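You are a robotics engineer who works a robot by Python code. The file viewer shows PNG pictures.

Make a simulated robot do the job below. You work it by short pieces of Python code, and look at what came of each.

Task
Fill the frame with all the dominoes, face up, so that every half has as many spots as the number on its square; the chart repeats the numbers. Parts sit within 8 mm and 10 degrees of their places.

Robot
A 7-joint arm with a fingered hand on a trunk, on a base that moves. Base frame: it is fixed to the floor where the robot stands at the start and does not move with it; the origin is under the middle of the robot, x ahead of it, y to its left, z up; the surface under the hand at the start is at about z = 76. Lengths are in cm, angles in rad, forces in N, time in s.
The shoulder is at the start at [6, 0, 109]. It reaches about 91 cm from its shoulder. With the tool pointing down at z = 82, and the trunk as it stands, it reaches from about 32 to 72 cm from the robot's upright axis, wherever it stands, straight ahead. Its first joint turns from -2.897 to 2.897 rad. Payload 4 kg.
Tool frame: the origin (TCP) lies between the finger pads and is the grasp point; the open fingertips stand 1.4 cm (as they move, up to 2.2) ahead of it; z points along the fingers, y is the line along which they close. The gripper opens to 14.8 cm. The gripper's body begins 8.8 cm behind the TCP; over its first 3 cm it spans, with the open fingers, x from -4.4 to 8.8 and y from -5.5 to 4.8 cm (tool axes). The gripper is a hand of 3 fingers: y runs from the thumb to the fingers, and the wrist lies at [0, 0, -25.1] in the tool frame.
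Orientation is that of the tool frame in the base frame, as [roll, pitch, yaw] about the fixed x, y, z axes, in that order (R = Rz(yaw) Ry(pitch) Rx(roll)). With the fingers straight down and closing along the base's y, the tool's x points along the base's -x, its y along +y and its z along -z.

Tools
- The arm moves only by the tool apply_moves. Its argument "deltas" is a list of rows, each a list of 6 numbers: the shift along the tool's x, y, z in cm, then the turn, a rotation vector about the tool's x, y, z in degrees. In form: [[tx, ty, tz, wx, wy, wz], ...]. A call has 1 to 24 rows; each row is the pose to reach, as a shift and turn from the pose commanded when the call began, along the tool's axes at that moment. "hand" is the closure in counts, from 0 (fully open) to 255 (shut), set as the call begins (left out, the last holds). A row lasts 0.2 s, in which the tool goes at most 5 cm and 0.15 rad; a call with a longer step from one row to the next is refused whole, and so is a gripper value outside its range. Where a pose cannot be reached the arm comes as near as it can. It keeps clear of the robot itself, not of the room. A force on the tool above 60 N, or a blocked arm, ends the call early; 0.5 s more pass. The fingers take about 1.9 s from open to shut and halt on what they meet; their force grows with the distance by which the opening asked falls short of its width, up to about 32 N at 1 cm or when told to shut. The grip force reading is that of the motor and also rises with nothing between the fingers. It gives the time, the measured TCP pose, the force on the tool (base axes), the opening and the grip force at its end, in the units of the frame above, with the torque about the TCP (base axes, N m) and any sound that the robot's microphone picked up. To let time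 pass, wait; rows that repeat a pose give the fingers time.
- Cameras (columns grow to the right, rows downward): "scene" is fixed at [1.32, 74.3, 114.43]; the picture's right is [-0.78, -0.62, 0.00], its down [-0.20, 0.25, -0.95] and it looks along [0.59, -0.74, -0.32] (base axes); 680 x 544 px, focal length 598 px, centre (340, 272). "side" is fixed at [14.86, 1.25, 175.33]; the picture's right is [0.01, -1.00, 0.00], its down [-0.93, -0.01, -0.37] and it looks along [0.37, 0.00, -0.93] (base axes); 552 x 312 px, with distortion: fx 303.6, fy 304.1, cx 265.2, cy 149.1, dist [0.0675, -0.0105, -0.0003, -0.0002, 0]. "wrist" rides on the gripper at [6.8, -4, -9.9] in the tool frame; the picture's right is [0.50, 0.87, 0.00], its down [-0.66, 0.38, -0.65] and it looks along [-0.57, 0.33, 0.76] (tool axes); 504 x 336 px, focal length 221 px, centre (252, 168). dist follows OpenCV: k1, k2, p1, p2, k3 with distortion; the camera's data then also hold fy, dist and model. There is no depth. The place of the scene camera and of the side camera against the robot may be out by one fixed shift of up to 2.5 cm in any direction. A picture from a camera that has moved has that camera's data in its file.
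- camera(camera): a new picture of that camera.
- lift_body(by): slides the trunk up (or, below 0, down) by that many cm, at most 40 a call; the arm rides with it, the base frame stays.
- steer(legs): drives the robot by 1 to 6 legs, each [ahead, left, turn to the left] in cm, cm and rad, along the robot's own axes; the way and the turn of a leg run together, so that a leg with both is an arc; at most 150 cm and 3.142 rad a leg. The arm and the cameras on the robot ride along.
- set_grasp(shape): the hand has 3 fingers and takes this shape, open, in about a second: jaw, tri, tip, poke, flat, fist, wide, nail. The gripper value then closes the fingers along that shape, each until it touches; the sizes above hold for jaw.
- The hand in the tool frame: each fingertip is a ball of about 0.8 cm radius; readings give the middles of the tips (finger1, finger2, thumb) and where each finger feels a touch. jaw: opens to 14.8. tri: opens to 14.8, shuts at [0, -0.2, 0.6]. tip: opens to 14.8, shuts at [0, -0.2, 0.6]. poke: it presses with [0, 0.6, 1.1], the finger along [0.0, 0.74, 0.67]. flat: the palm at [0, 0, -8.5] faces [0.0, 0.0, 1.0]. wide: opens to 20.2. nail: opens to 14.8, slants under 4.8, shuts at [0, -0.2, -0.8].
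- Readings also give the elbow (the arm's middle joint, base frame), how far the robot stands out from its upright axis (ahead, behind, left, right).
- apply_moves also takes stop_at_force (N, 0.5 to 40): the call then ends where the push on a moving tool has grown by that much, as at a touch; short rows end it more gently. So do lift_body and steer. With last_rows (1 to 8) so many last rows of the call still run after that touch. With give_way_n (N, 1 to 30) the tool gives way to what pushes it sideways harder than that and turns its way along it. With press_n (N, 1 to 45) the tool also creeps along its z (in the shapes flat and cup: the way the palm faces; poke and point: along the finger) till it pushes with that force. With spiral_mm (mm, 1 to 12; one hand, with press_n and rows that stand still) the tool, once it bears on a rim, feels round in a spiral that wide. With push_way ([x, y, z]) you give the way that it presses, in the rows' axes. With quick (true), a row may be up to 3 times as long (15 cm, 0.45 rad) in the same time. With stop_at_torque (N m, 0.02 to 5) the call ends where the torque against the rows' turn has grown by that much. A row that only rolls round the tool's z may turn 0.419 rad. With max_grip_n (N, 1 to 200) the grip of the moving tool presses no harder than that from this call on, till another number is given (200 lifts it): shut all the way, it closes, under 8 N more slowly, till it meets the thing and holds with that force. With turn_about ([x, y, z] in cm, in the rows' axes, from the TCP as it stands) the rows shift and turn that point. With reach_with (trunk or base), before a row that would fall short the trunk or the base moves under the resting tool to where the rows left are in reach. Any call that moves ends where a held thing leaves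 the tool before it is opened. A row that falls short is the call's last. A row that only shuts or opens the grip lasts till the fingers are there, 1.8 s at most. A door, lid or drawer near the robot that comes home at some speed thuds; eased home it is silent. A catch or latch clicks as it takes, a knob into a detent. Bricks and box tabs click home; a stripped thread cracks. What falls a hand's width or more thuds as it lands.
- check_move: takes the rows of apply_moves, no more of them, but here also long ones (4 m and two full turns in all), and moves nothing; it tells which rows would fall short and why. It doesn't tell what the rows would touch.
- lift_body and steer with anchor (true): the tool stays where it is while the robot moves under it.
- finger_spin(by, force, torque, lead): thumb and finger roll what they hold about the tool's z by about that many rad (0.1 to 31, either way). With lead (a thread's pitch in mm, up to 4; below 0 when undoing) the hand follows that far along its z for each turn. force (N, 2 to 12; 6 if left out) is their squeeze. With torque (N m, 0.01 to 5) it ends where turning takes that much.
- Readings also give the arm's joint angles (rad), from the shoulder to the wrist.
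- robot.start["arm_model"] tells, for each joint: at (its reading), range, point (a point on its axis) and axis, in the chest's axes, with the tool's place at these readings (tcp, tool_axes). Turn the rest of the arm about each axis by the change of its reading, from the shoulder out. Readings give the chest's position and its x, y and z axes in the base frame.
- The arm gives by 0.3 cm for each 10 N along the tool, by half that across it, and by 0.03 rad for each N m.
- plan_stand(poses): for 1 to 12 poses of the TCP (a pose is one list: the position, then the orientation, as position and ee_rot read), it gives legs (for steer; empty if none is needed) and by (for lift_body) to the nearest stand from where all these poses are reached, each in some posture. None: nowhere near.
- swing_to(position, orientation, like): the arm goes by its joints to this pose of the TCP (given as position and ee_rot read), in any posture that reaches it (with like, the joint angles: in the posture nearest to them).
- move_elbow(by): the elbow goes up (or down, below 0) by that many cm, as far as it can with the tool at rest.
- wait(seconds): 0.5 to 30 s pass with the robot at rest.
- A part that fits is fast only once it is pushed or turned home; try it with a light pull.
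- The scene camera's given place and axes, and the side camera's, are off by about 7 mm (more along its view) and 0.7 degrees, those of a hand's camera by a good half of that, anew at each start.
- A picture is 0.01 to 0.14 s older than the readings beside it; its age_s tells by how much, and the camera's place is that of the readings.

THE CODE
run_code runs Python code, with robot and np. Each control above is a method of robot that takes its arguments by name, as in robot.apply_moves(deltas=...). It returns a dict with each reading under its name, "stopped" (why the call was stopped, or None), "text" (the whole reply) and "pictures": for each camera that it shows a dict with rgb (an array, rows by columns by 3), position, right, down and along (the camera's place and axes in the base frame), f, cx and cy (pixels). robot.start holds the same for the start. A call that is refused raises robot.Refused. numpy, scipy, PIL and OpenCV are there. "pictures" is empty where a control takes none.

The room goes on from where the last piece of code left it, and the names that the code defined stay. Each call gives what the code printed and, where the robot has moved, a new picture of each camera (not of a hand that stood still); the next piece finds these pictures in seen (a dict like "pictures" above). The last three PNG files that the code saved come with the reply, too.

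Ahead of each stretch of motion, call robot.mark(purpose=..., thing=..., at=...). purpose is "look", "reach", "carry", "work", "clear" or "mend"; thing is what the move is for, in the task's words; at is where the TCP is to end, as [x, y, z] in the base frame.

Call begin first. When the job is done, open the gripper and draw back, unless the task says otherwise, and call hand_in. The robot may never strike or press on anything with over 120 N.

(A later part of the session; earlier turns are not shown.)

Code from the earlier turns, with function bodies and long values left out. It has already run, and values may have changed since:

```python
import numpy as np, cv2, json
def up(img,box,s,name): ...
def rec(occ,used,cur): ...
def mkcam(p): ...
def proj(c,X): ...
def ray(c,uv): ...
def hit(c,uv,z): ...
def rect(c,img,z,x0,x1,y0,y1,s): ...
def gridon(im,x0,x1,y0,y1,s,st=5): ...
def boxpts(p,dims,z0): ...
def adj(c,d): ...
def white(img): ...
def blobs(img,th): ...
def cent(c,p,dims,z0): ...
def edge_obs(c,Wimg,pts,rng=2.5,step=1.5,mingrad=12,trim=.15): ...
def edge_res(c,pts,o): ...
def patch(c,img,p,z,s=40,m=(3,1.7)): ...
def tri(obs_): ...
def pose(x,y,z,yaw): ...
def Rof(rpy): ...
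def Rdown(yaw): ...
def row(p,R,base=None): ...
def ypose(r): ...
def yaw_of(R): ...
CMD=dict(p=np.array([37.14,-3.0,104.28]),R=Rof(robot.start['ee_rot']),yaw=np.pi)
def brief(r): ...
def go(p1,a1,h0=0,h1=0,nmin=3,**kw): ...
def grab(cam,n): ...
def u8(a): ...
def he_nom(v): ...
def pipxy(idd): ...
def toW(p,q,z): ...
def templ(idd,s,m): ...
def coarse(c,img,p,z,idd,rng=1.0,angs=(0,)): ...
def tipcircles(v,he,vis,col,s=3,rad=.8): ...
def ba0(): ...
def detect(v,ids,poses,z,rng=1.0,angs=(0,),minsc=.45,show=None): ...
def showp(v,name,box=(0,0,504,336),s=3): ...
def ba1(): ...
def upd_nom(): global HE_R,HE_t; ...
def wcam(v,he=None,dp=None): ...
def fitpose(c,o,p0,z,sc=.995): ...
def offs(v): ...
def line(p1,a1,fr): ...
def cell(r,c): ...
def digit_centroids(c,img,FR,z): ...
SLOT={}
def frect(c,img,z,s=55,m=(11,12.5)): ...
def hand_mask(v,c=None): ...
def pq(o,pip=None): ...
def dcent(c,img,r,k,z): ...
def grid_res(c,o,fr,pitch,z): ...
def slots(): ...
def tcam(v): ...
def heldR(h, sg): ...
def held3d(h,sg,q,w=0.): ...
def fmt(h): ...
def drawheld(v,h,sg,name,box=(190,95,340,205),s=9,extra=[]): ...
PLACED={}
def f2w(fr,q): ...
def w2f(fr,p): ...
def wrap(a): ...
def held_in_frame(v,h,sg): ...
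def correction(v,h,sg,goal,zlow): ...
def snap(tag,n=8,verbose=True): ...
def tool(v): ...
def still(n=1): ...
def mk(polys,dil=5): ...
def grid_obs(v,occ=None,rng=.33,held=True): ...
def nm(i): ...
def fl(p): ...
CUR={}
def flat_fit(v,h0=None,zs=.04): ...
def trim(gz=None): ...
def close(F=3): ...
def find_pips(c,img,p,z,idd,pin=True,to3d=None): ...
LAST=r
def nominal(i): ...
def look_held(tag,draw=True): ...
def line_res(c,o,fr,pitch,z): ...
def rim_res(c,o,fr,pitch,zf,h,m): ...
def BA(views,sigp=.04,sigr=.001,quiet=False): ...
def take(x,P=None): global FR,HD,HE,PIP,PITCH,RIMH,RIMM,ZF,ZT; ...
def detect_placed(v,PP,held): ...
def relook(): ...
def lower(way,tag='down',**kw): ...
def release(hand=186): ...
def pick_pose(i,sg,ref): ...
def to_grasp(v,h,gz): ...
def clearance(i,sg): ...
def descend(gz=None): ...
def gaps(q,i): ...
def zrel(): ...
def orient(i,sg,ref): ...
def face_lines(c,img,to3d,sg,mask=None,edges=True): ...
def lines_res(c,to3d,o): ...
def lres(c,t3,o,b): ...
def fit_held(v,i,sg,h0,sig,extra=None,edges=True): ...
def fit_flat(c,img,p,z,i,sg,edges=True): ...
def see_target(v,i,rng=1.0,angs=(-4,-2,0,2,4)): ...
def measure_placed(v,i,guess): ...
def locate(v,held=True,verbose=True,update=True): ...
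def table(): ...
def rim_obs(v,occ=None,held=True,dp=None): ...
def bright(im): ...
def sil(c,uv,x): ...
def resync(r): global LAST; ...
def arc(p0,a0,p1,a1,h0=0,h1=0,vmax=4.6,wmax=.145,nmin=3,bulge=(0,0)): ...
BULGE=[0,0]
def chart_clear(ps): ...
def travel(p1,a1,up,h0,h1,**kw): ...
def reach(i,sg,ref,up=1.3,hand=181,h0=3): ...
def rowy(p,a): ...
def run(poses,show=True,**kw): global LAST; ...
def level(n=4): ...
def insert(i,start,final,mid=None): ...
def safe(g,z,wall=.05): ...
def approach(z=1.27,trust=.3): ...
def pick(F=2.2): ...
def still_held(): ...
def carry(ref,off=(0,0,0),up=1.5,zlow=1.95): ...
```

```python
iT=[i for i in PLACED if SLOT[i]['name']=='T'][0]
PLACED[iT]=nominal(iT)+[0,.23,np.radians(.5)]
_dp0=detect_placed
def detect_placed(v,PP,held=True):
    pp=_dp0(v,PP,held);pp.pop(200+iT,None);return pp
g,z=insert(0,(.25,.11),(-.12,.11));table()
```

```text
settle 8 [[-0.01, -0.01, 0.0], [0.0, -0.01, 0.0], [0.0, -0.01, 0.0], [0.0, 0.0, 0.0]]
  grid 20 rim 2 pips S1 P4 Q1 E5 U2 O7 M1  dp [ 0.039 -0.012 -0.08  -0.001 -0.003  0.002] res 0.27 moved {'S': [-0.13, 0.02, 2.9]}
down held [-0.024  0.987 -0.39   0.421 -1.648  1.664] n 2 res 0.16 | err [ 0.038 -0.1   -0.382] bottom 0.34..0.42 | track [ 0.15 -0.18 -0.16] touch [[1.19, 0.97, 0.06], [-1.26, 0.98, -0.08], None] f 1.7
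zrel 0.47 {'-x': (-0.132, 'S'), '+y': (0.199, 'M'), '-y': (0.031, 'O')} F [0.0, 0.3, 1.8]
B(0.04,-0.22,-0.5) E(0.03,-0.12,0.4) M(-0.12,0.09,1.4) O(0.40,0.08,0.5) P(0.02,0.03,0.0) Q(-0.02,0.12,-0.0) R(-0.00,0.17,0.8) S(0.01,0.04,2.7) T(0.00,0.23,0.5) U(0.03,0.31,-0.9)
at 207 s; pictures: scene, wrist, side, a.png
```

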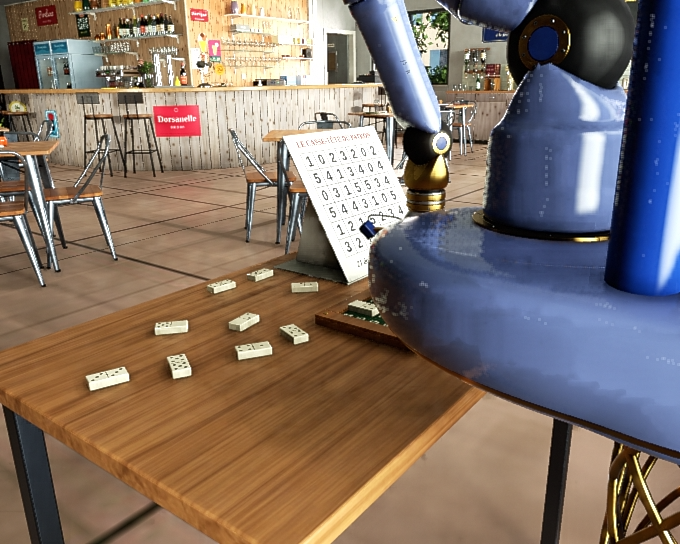

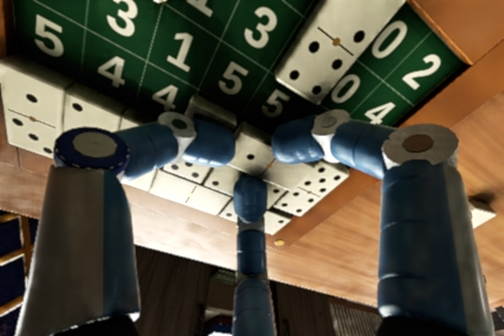

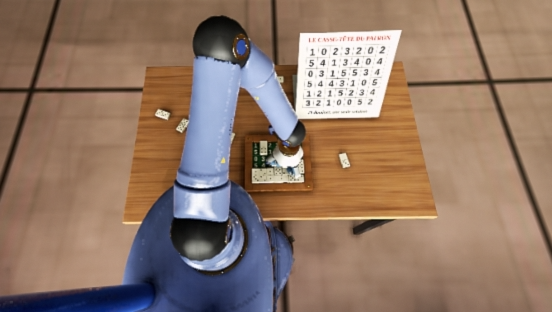

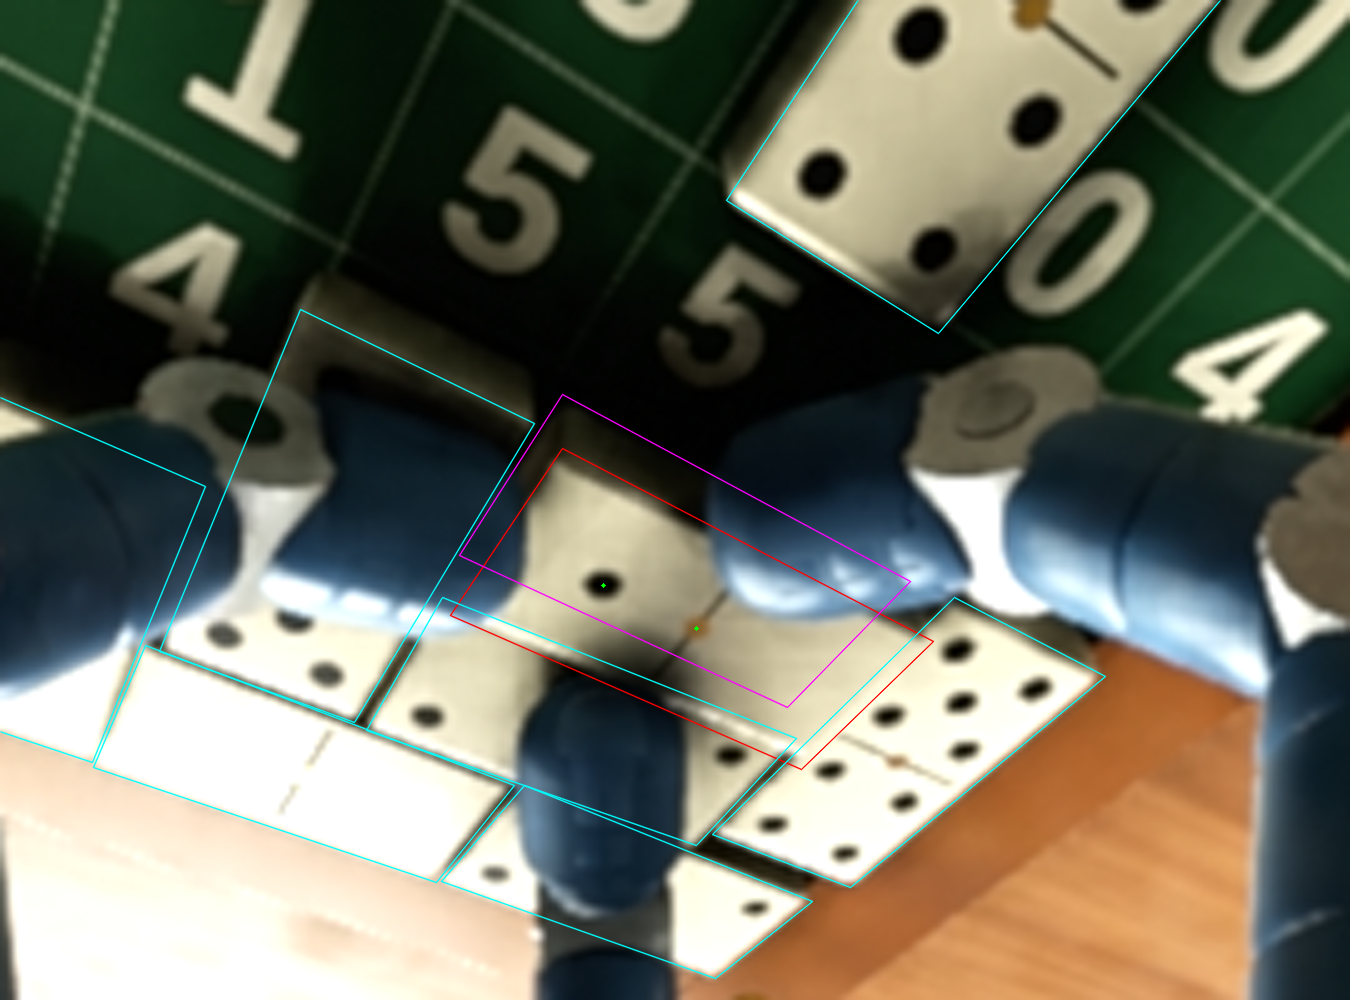

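```python
lower([(.07,-.02,.44),(.07,-.02,.45)]);g=gaps(CUR['q'],0);print(g,LAST['contact_force'])
if CUR['lo']<.6 and abs(CUR['e'][1])<.12: release();table()
```

```text
settle 8 [[0.0, 0.0, 0.01], [0.0, 0.0, 0.01], [0.0, 0.0, 0.0], [0.0, 0.0, 0.0]]
  grid 20 rim 2 pips S1 P4 Q1 E6 U2 O8 M1  dp [ 0.011 -0.066 -0.006 -0.001 -0.001  0.001] res 0.26 moved {}
down held [-0.023  0.987 -0.39   0.163 -1.671  1.743] n 2 res 0.26 | err [0.018 0.044 0.046] bottom 0.46..0.52 | track [ 0.09 -0.11 -0.16] touch [[1.23, 0.97, 0.0], [-1.16, 1.04, -0.03], None] f 2.2
{'-x': (-0.133, 'S'), '+y': (0.063, 'M'), '-y': (0.188, 'O')} [-0.1, -0.7, -1.2]
  grid 19 rim 2 pips S2 P3 Q1 E5 U2 O10 M2  dp [ 0.015 -0.064 -0.004 -0.001 -0.     0.001] res 0.19 moved {'S': [-0.05, -0.01, -1.3], 'O': [0.01, -0.07, -0.4]}
released N domino 0-1 off nominal [-0.092 -0.003  1.06 ] n 2 res 0.13 | free fit: dz -0.02 tilt [-0.4 -1.5] | w 3.9 touch None t 212.0 []
B(0.04,-0.22,-0.5) E(0.03,-0.12,0.3) M(-0.12,0.09,1.4) N(-0.09,-0.00,1.1) O(0.41,0.00,0.2) P(0.02,0.04,0.0) Q(-0.02,0.12,-0.0) R(-0.00,0.17,0.8) S(-0.05,0.04,1.4) T(0.00,0.23,0.5) U(0.02,0.32,-0.7)
at 212 s; pictures: scene, wrist, side, a.png, b.png
```

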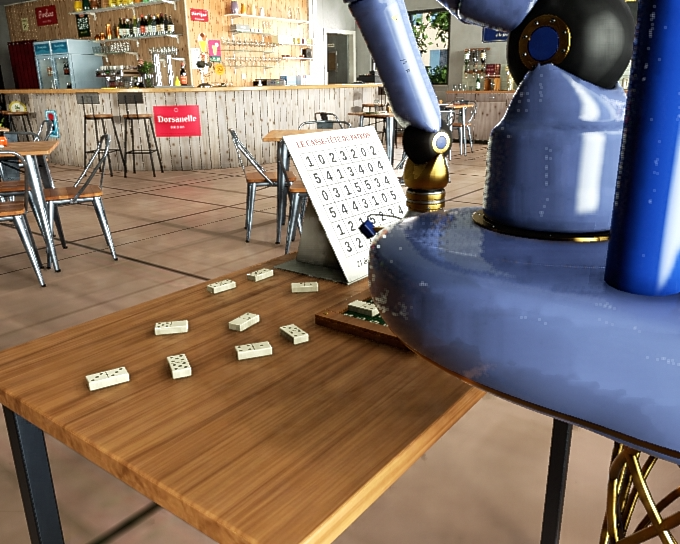

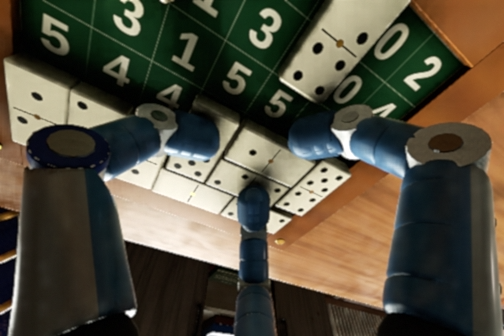

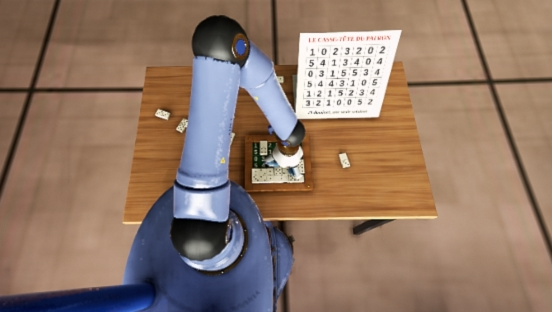

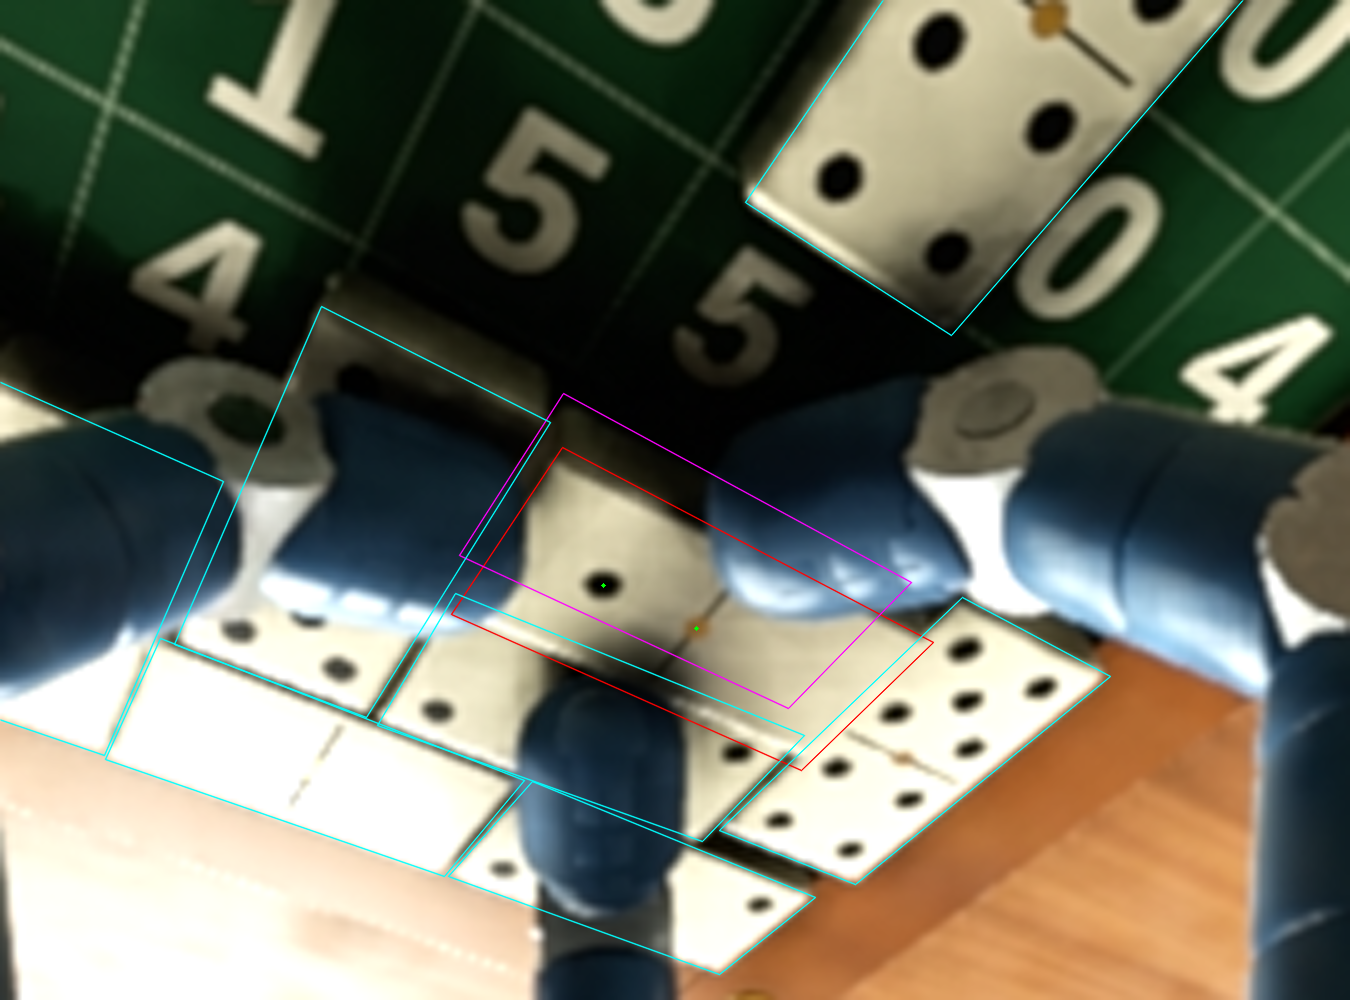

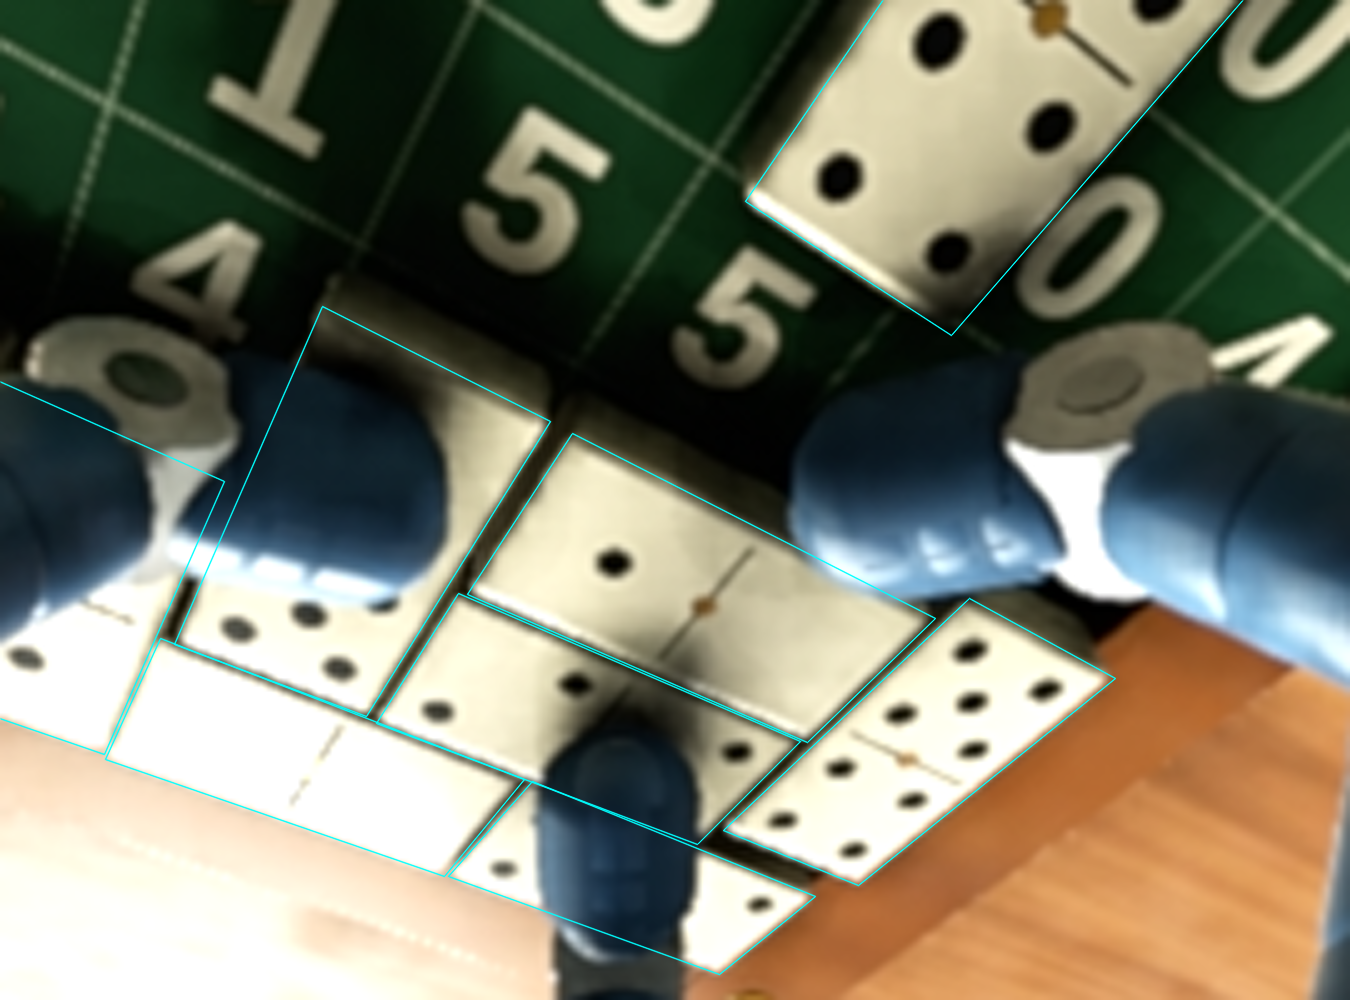

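```python
if reach(5,-1,-31) and pick():
    if carry(91,(.2,.3,0)):
        approach();print(gaps(CUR['q'],5));table()
```

```text
hover domino 1-4 score 0.75 pips 6 of 6 err 0.06 shift [ 0.038 -0.037  0.001] track [-0.18 -0.27 -0.3 ] q [-0.764, 0.995, -0.6, 2.07, 1.264, 0.515, 1.307] [-58.5, 0.5]
low [-0.122  0.866 -0.408  0.093 -0.286  0.06 ] n 6 res 0.09 z by reading -0.44 track [ 0.04 -0.17 -0.26] F [0.2, -0.2, -0.6] None
grip [-0.088  0.793 -0.469 -1.442 -0.458 -0.699] res 0.16 w 2.68 f 2.1 tips [[1.85, 0.9, -0.76], [-1.94, 0.99, -0.82], [0.0, -2.07, -0.92]] touch [[1.11, 1.12, -0.07], [-1.26, 1.3, -0.06], [0.18, -1.63, -0.24]] mean F [-0.08, 0.02, 0.17] t 217.0
  grid 10 rim 9 pips S5 P1 Q5 R1 E4 U4 O10 N2  dp [ 0.042  0.055  0.02  -0.    -0.001  0.   ] res 0.21 moved {}
over held [-0.088  0.78  -0.441 -0.677 -0.623 -0.805] n 5 res 0.15 | err [-0.032 -0.007 -0.011] bottom 1.80..1.88 | track [ 0.01  0.   -0.18] touch [[1.05, 0.96, -0.01], [-1.33, 1.07, -0.16], None] f 2.2
  grid 9 rim 9 pips S5 P1 Q5 R1 E5 U3 O10 M1 N2  dp [ 0.079 -0.053  0.039  0.     0.    -0.002] res 0.18 moved {}
near held [-0.09   0.781 -0.439 -0.763 -0.505 -0.827] n 5 res 0.12 | err [-0.011 -0.188  0.094] bottom 1.33..1.43 | track [ 0.02 -0.19 -0.05] touch [[1.11, 1.03, -0.01], [-1.25, 1.14, -0.13], None] f 2.5
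{'-x': (0.344, 'R'), '-y': (0.046, 'M')}
B(0.04,-0.22,-0.5) E(0.03,-0.12,0.4) M(-0.12,0.09,1.4) N(-0.09,-0.00,1.1) O(0.41,0.00,0.1) P(0.02,0.04,0.0) Q(-0.02,0.12,-0.0) R(-0.00,0.17,0.8) S(-0.05,0.03,1.3) T(0.00,0.23,0.5) U(0.01,0.32,-0.5)
at 223 s; pictures: scene, wrist, side, b.png, a.png
```

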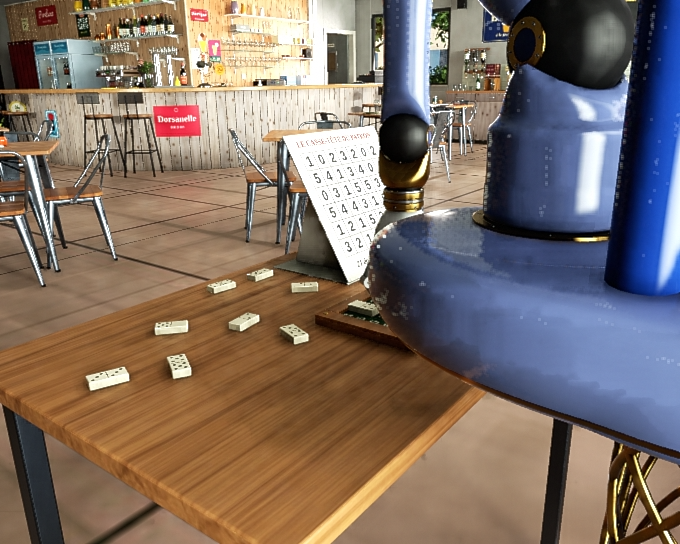

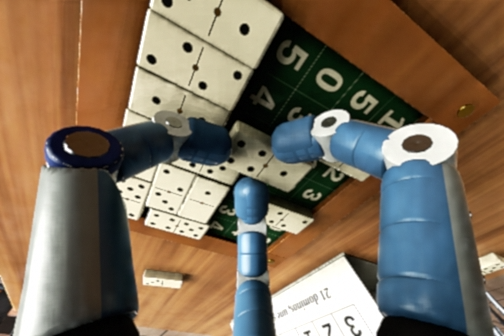

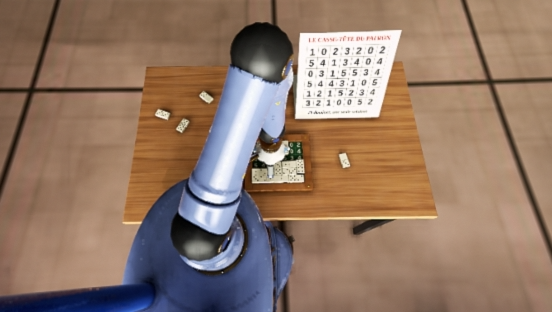

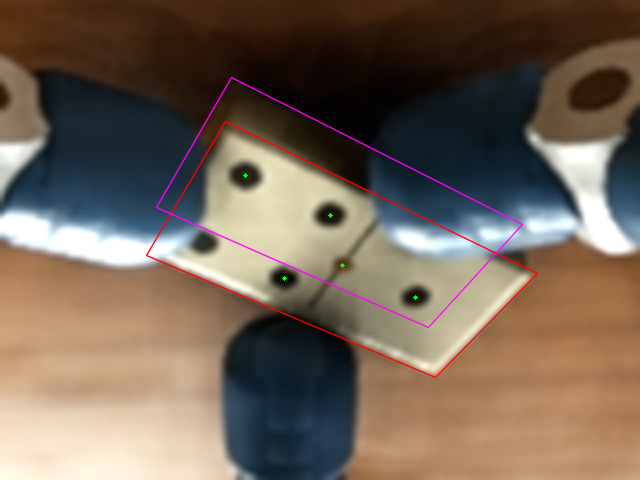

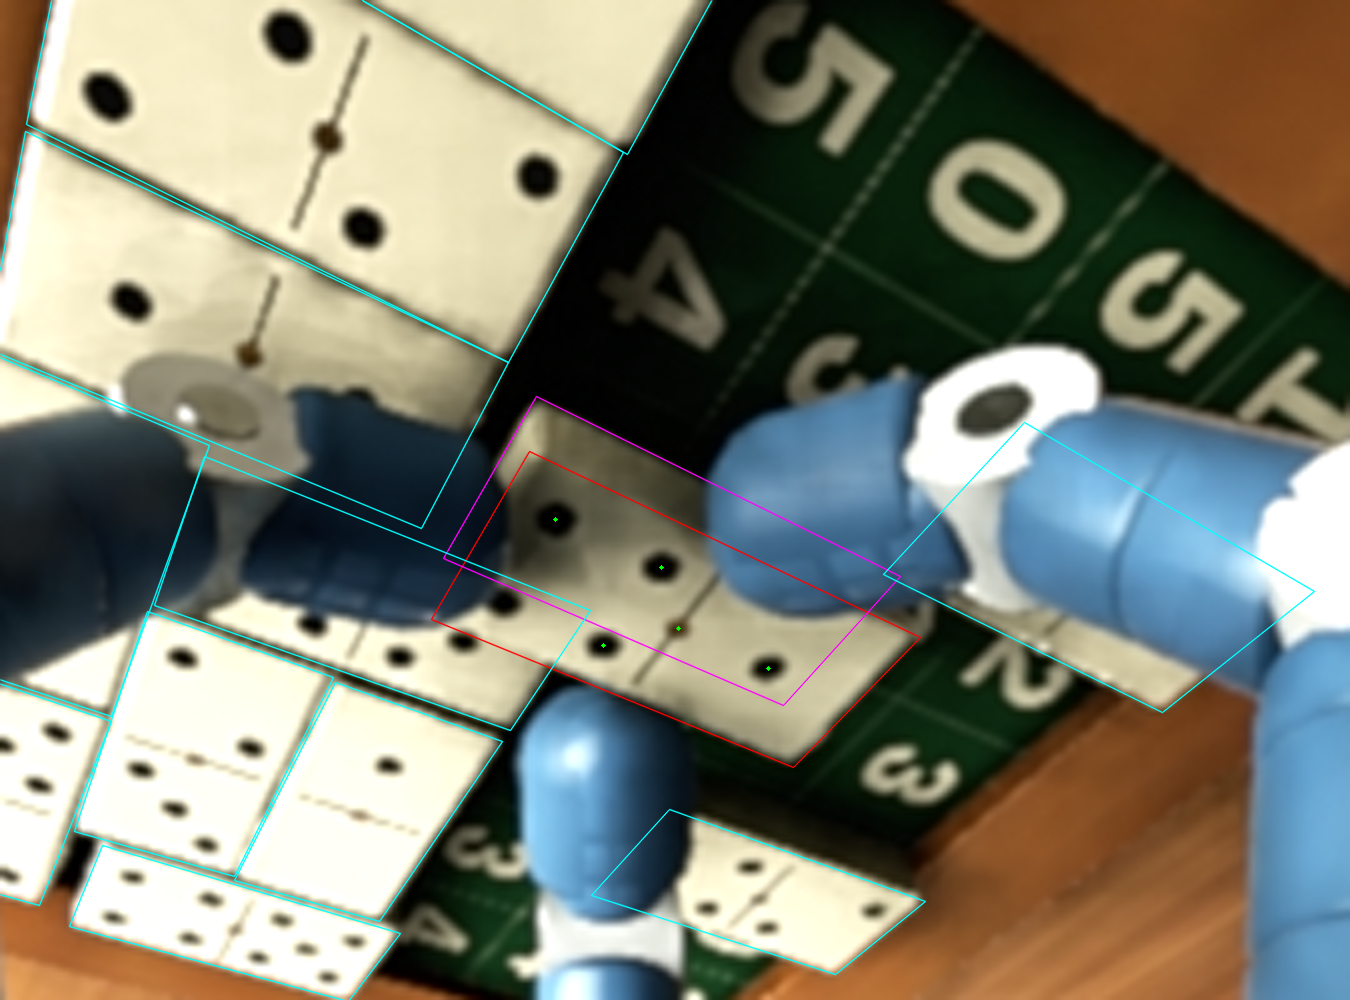

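```python
g,z=insert(5,(.04,.24),(-.08,-.08));table()
```

```text
grid 10 rim 8 pips S6 P1 Q5 R1 B1 E5 U2 O10 M4 N2  dp [-0.014 -0.047 -0.022  0.     0.001  0.001] res 0.26 moved {'M': [0.0, -0.04, -0.9]}
down held [-0.084  0.777 -0.446 -0.426 -0.584 -0.766] n 5 res 0.16 | err [0.053 0.069 0.243] bottom 0.38..0.45 | track [ 0.08 -0.13 -0.22] touch [[1.04, 1.0, 0.01], [-1.32, 1.12, -0.14], None] f 1.9
zrel 0.53 {'-x': (0.131, 'R'), '-y': (0.002, 'M')} F [0.0, -0.1, -0.5]
B(0.04,-0.22,-0.5) E(0.02,-0.12,0.4) M(-0.12,0.05,0.4) N(-0.09,-0.00,1.1) O(0.41,0.00,0.0) P(0.02,0.04,0.0) Q(-0.02,0.12,-0.0) R(-0.00,0.17,0.8) S(-0.05,0.04,1.3) T(0.00,0.23,0.5) U(0.01,0.32,-0.5)
at 224 s; pictures: scene, wrist, side, a.png
```

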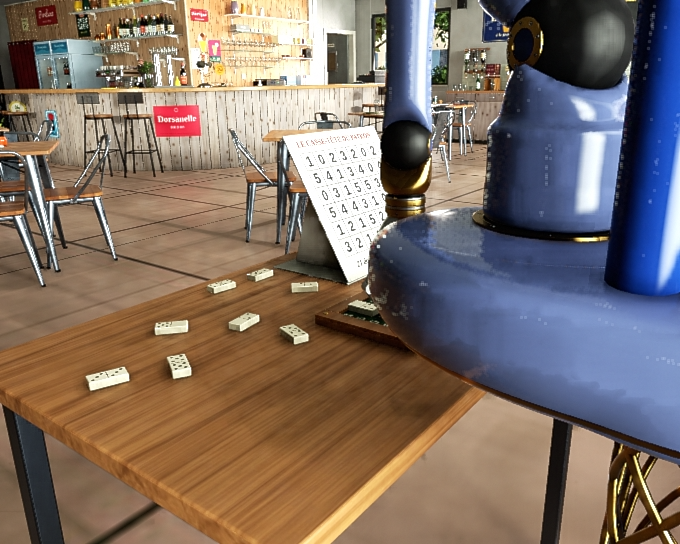

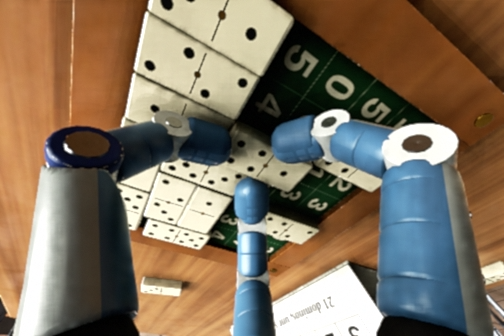

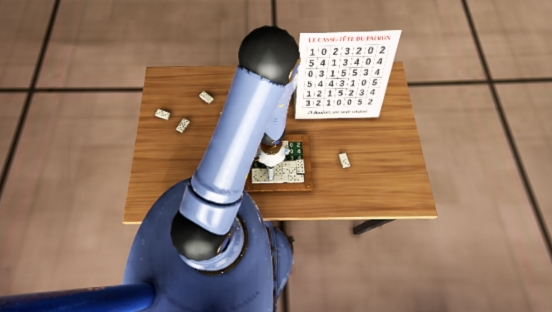

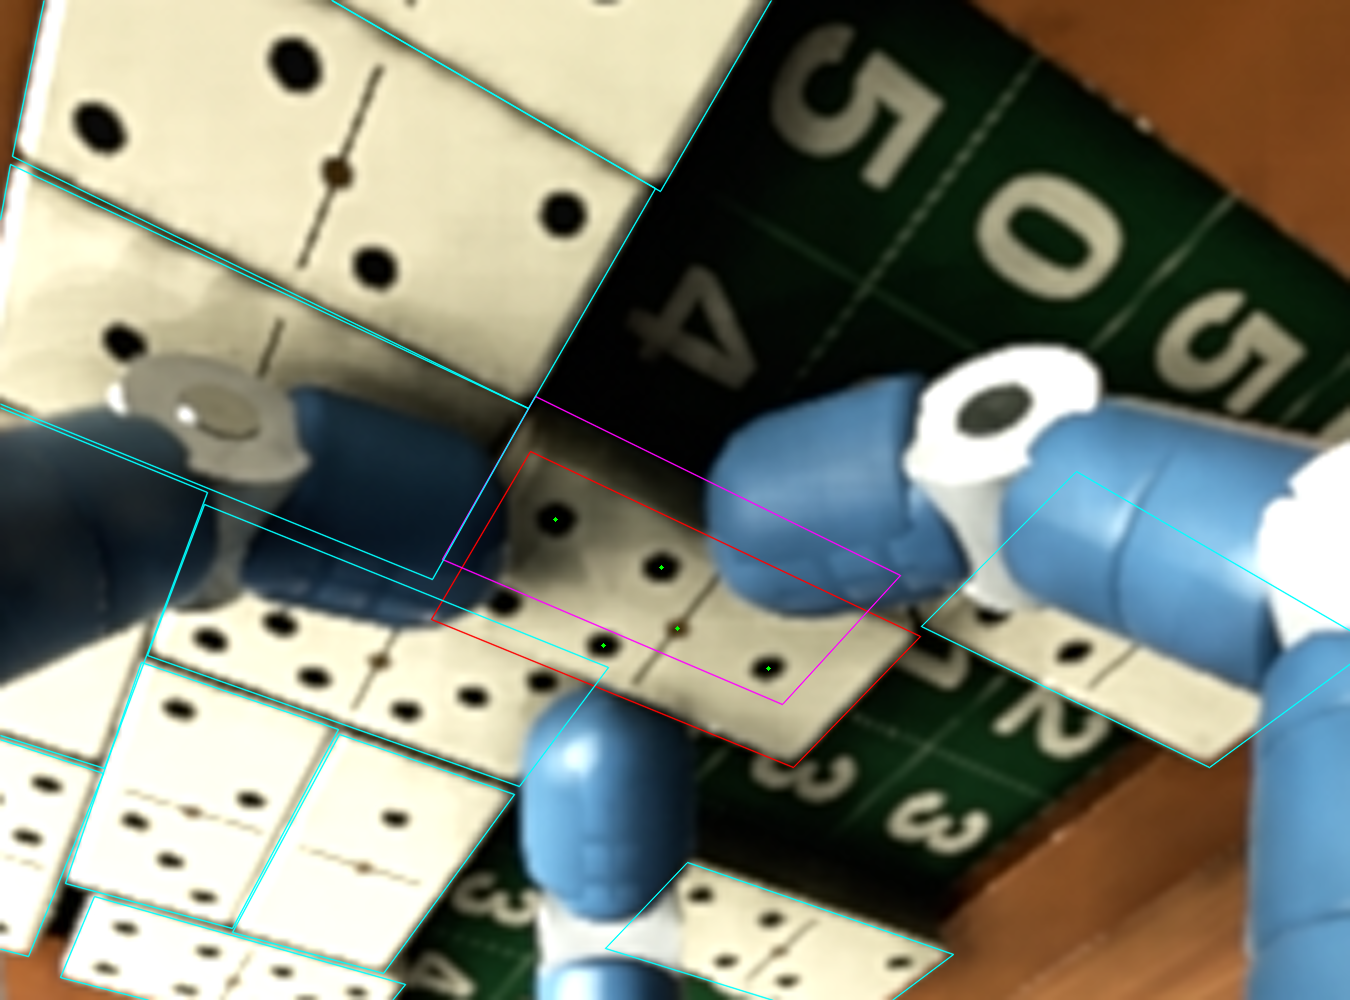

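```python
release();table()
# check the way for the 4-3 without moving
for ref in(-109,):
    xy,a=pick_pose(6,-1,np.radians(ref));print(xy,np.degrees(a))
    ps=arc(CMD['p']+[0,0,1.3],CMD['yaw'],np.r_[xy,78.3],a,3,4.5);print(len(ps))
    sub=[ps[k] for k in np.linspace(0,len(ps)-1,22).round().astype(int)]+[(np.r_[xy,76.8],a)]
    print(robot.check_move(deltas=[rowy(p,a) for p,a in sub])['text'])
print(clearance(6,-1),clearance(6,1))
```

```text
grid 9 rim 8 pips S6 P1 Q5 B2 E5 U6 O10 M7 N2  dp [-0.007 -0.049 -0.023 -0.     0.     0.   ] res 0.26 moved {}
released K domino 1-4 off nominal [0.112 0.007 0.888] n 6 res 0.10 | free fit: dz -0.01 tilt [-0.2 -0.3] | w 3.83 touch None t 224.8 []
B(0.04,-0.22,-0.6) E(0.02,-0.12,0.5) K(0.11,0.01,0.9) M(-0.12,0.05,0.4) N(-0.10,-0.00,1.0) O(0.41,0.01,-0.0) P(0.02,0.04,0.0) Q(-0.02,0.12,-0.0) R(-0.00,0.17,0.8) S(-0.05,0.04,1.3) T(0.00,0.23,0.5) U(0.01,0.32,-0.5)
[58.81499707 14.29951483] -109.35684389916901
26
every row is in reach
fingertips at the last pose, as now bent (base frame): [[56.7, 12.3, 77.6], [58.3, 16.9, 77.6], [61.4, 13.2, 77.6]]
(np.float64(0.8), 'frame') (np.float64(-0.4), 'frame')
at 225 s; pictures: scene, wrist, side, b.png
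```

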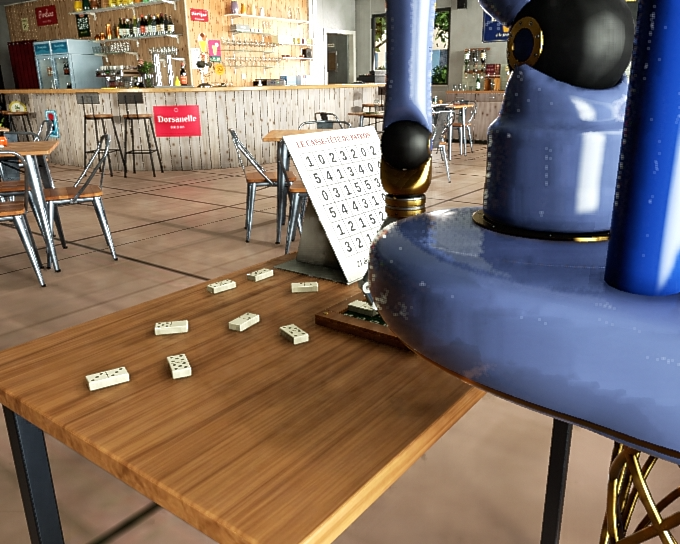

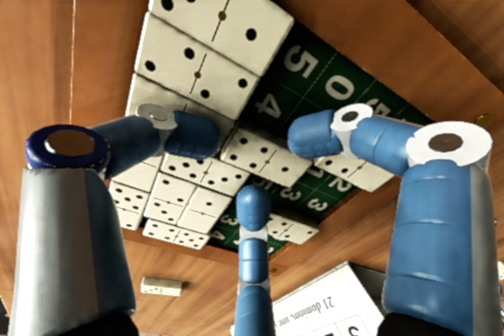

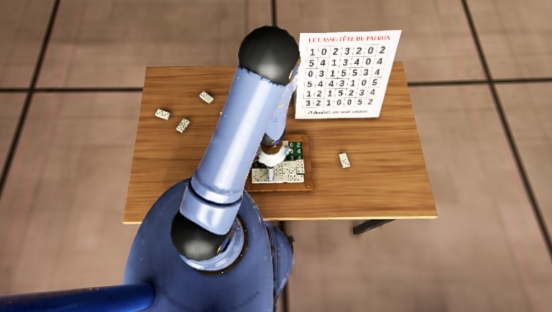

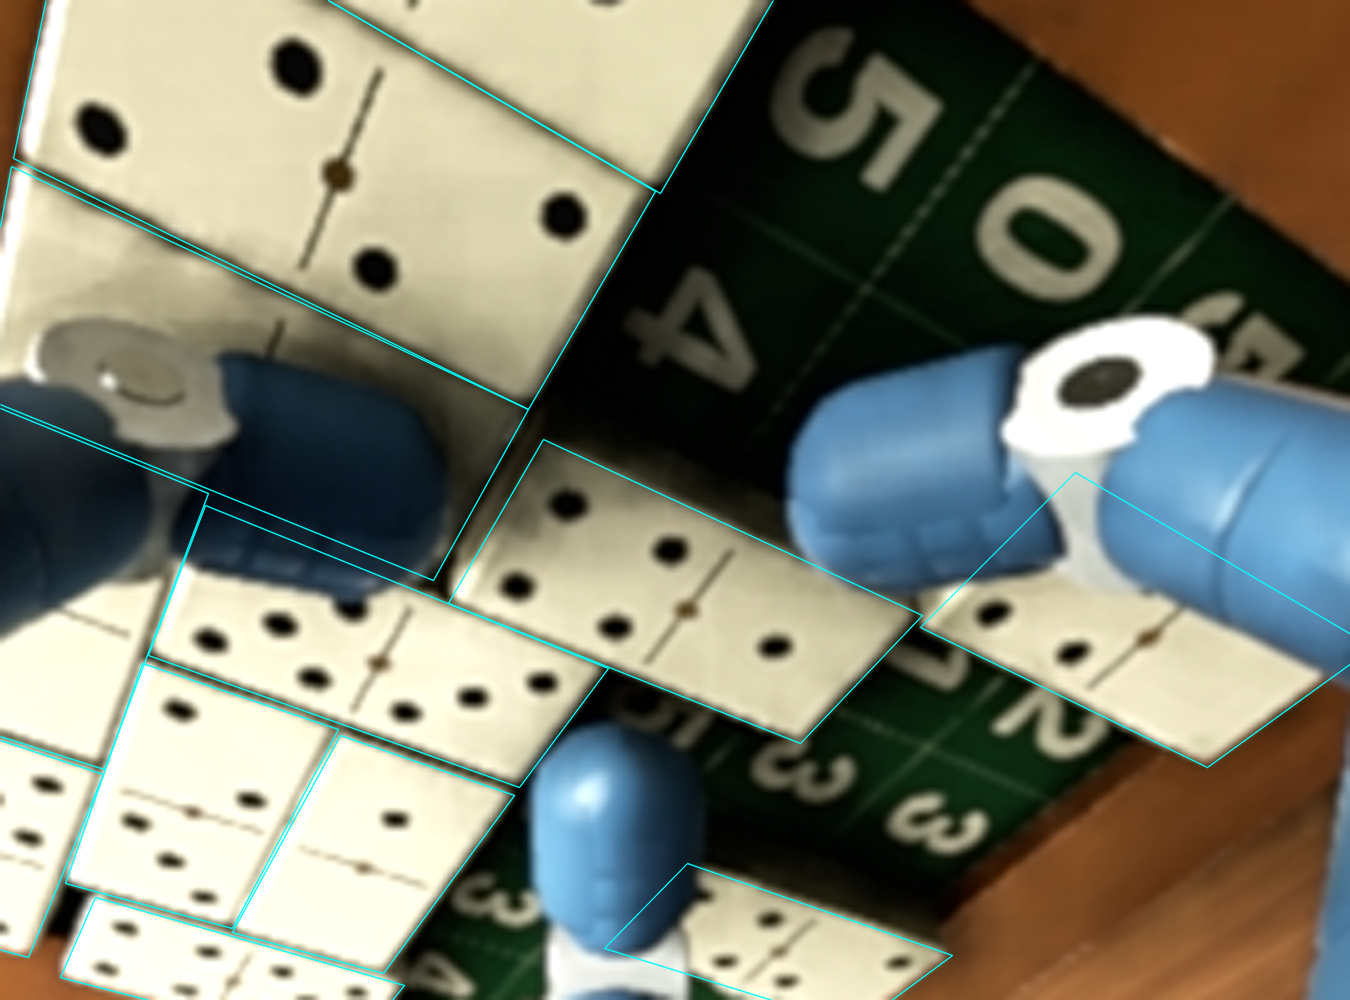

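```python
if reach(6,-1,-109) and pick():
    if carry(-89,(.02,.28,0)):
        approach();print(gaps(CUR['q'],6));table()
```

```text
hover domino 4-3 score 0.79 pips 7 of 8 err 0.12 shift [ 0.007 -0.019  0.009] track [ 0.14 -0.22  0.03] q [-0.63, 1.03, -0.703, 2.112, 1.386, 0.597, 2.353] [-58.5, 0.5]
low [-0.118  0.893 -0.524 -0.143 -0.157 -0.015] n 8 res 0.10 z by reading -0.53 track [-0.04 -0.25 -0.18] F [0.0, -0.6, -0.3] None
trimmed [ 0.074  0.908 -0.33  -0.153 -0.106  0.   ]
grip [-0.047  0.863 -0.342 -0.179 -0.125 -0.337] res 0.10 w 2.44 f 2.4 tips [[1.75, 0.97, -0.71], [-1.93, 0.84, -0.77], [0.01, -2.11, -0.92]] touch [[1.2, 1.0, -0.01], [-1.2, 1.09, 0.06], None] mean F [-0.18, 0.1, 0.4] t 234.7
  grid 6 rim 2 pips S4 P4 Q3 B3 U2 M9 N1 K3  dp [-0.025  0.077 -0.012  0.    -0.001  0.   ] res 0.22 moved {}
over held [-0.043  0.854 -0.34  -0.062 -0.51   0.1  ] n 5 res 0.14 | err [-0.042 -0.076 -0.604] bottom 2.11..2.13 | track [-0.01 -0.08  0.07] touch [[1.25, 0.99, -0.05], [-1.2, 1.09, -0.09], None] f 2.8
  grid 7 rim 2 pips S4 P4 Q4 B2 U1 M7 N1 K1  dp [-0.09   0.058 -0.118 -0.    -0.    -0.   ] res 0.15 moved {}
near held [-0.042  0.853 -0.343  0.018 -0.563  0.123] n 5 res 0.13 | err [ 0.048 -0.105 -0.144] bottom 1.09..1.10 | track [ 0.07 -0.13 -0.24] touch [[1.18, 0.94, -0.06], [-1.14, 1.08, 0.04], None] f 1.8
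{'+x': (0.137, 'B'), '-x': (0.251, 'Q'), '-y': (0.211, 'K')}
B(0.04,-0.22,-0.5) E(0.02,-0.12,0.5) K(0.11,0.01,0.9) M(-0.12,0.04,0.4) N(-0.10,-0.00,1.0) O(0.41,0.01,-0.0) P(0.02,0.04,0.0) Q(-0.02,0.12,0.0) R(-0.00,0.17,0.8) S(-0.05,0.04,1.3) T(0.00,0.23,0.5) U(0.01,0.32,-0.5)
at 238 s; pictures: scene, wrist, side, b.png, a.png
```

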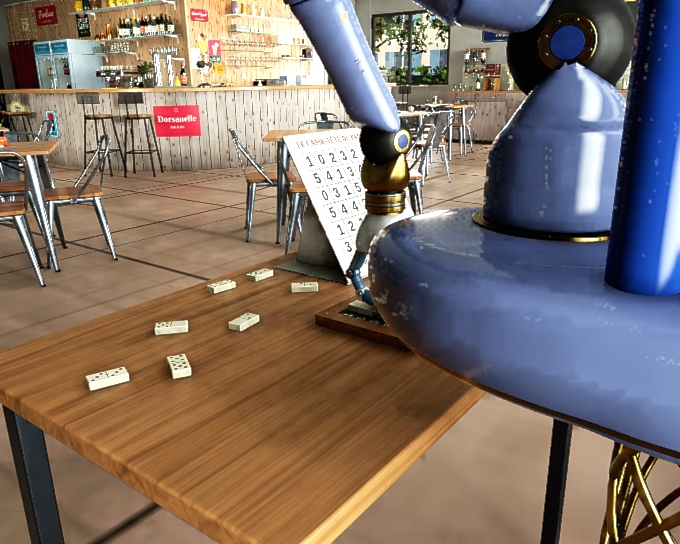

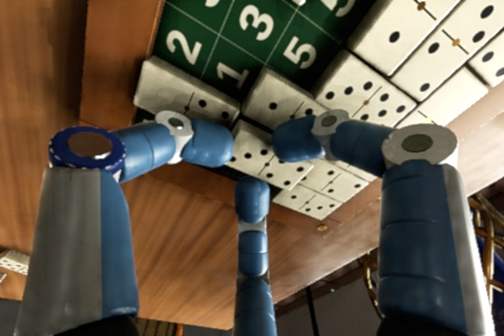

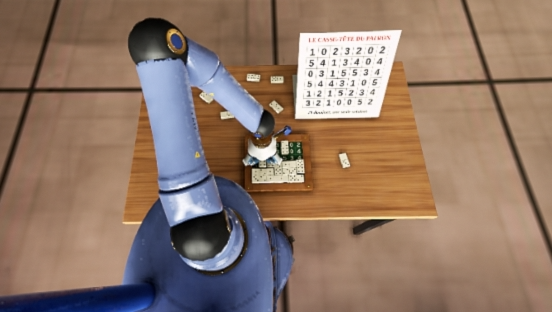

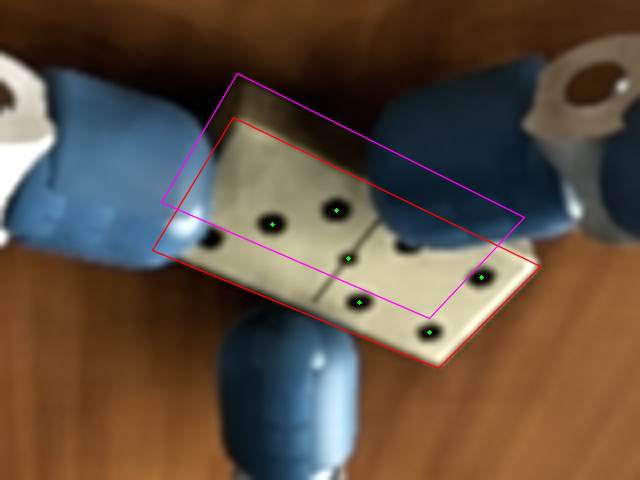

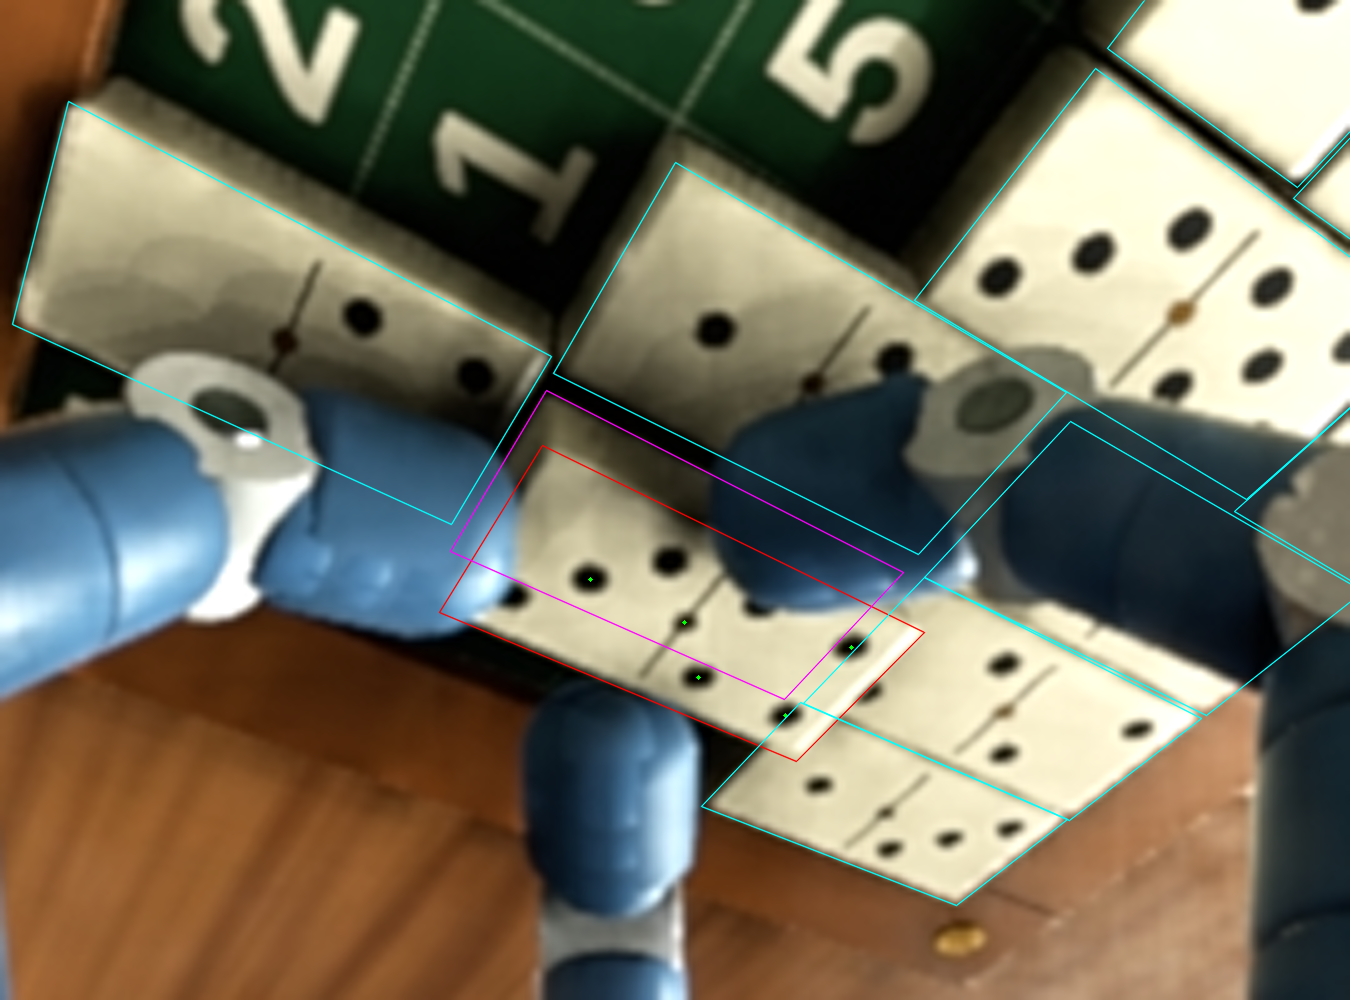

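```python
g,z=insert(6,(.02,.2),(0,-.16));table()
```

```text
grid 8 rim 4 pips S4 P5 Q4 U1 M6 N1  dp [-0.029  0.083 -0.042  0.    -0.001 -0.   ] res 0.18 moved {'M': [-0.0, -0.05, -0.4]}
down held [-0.04   0.853 -0.342 -0.089 -0.709  0.176] n 6 res 0.15 | err [0.029 0.003 0.276] bottom 0.58..0.62 | track [ 0.1  -0.12 -0.12] touch [[1.18, 1.03, -0.01], [-1.19, 1.12, 0.0], None] f 2.3
zrel 0.48 {'+x': (0.166, 'B'), '-x': (0.21, 'Q'), '-y': (-0.104, 'K')} F [0.7, 0.4, 0.0]
B(0.04,-0.22,-0.5) E(0.02,-0.12,0.5) K(0.11,0.01,0.9) M(-0.13,-0.01,0.0) N(-0.10,-0.00,1.0) O(0.41,0.01,-0.0) P(0.02,0.04,0.0) Q(-0.02,0.12,-0.0) R(-0.00,0.17,0.8) S(-0.05,0.03,1.3) T(0.00,0.23,0.5) U(0.01,0.32,-0.5)
at 239 s; pictures: scene, wrist, side, a.png
```

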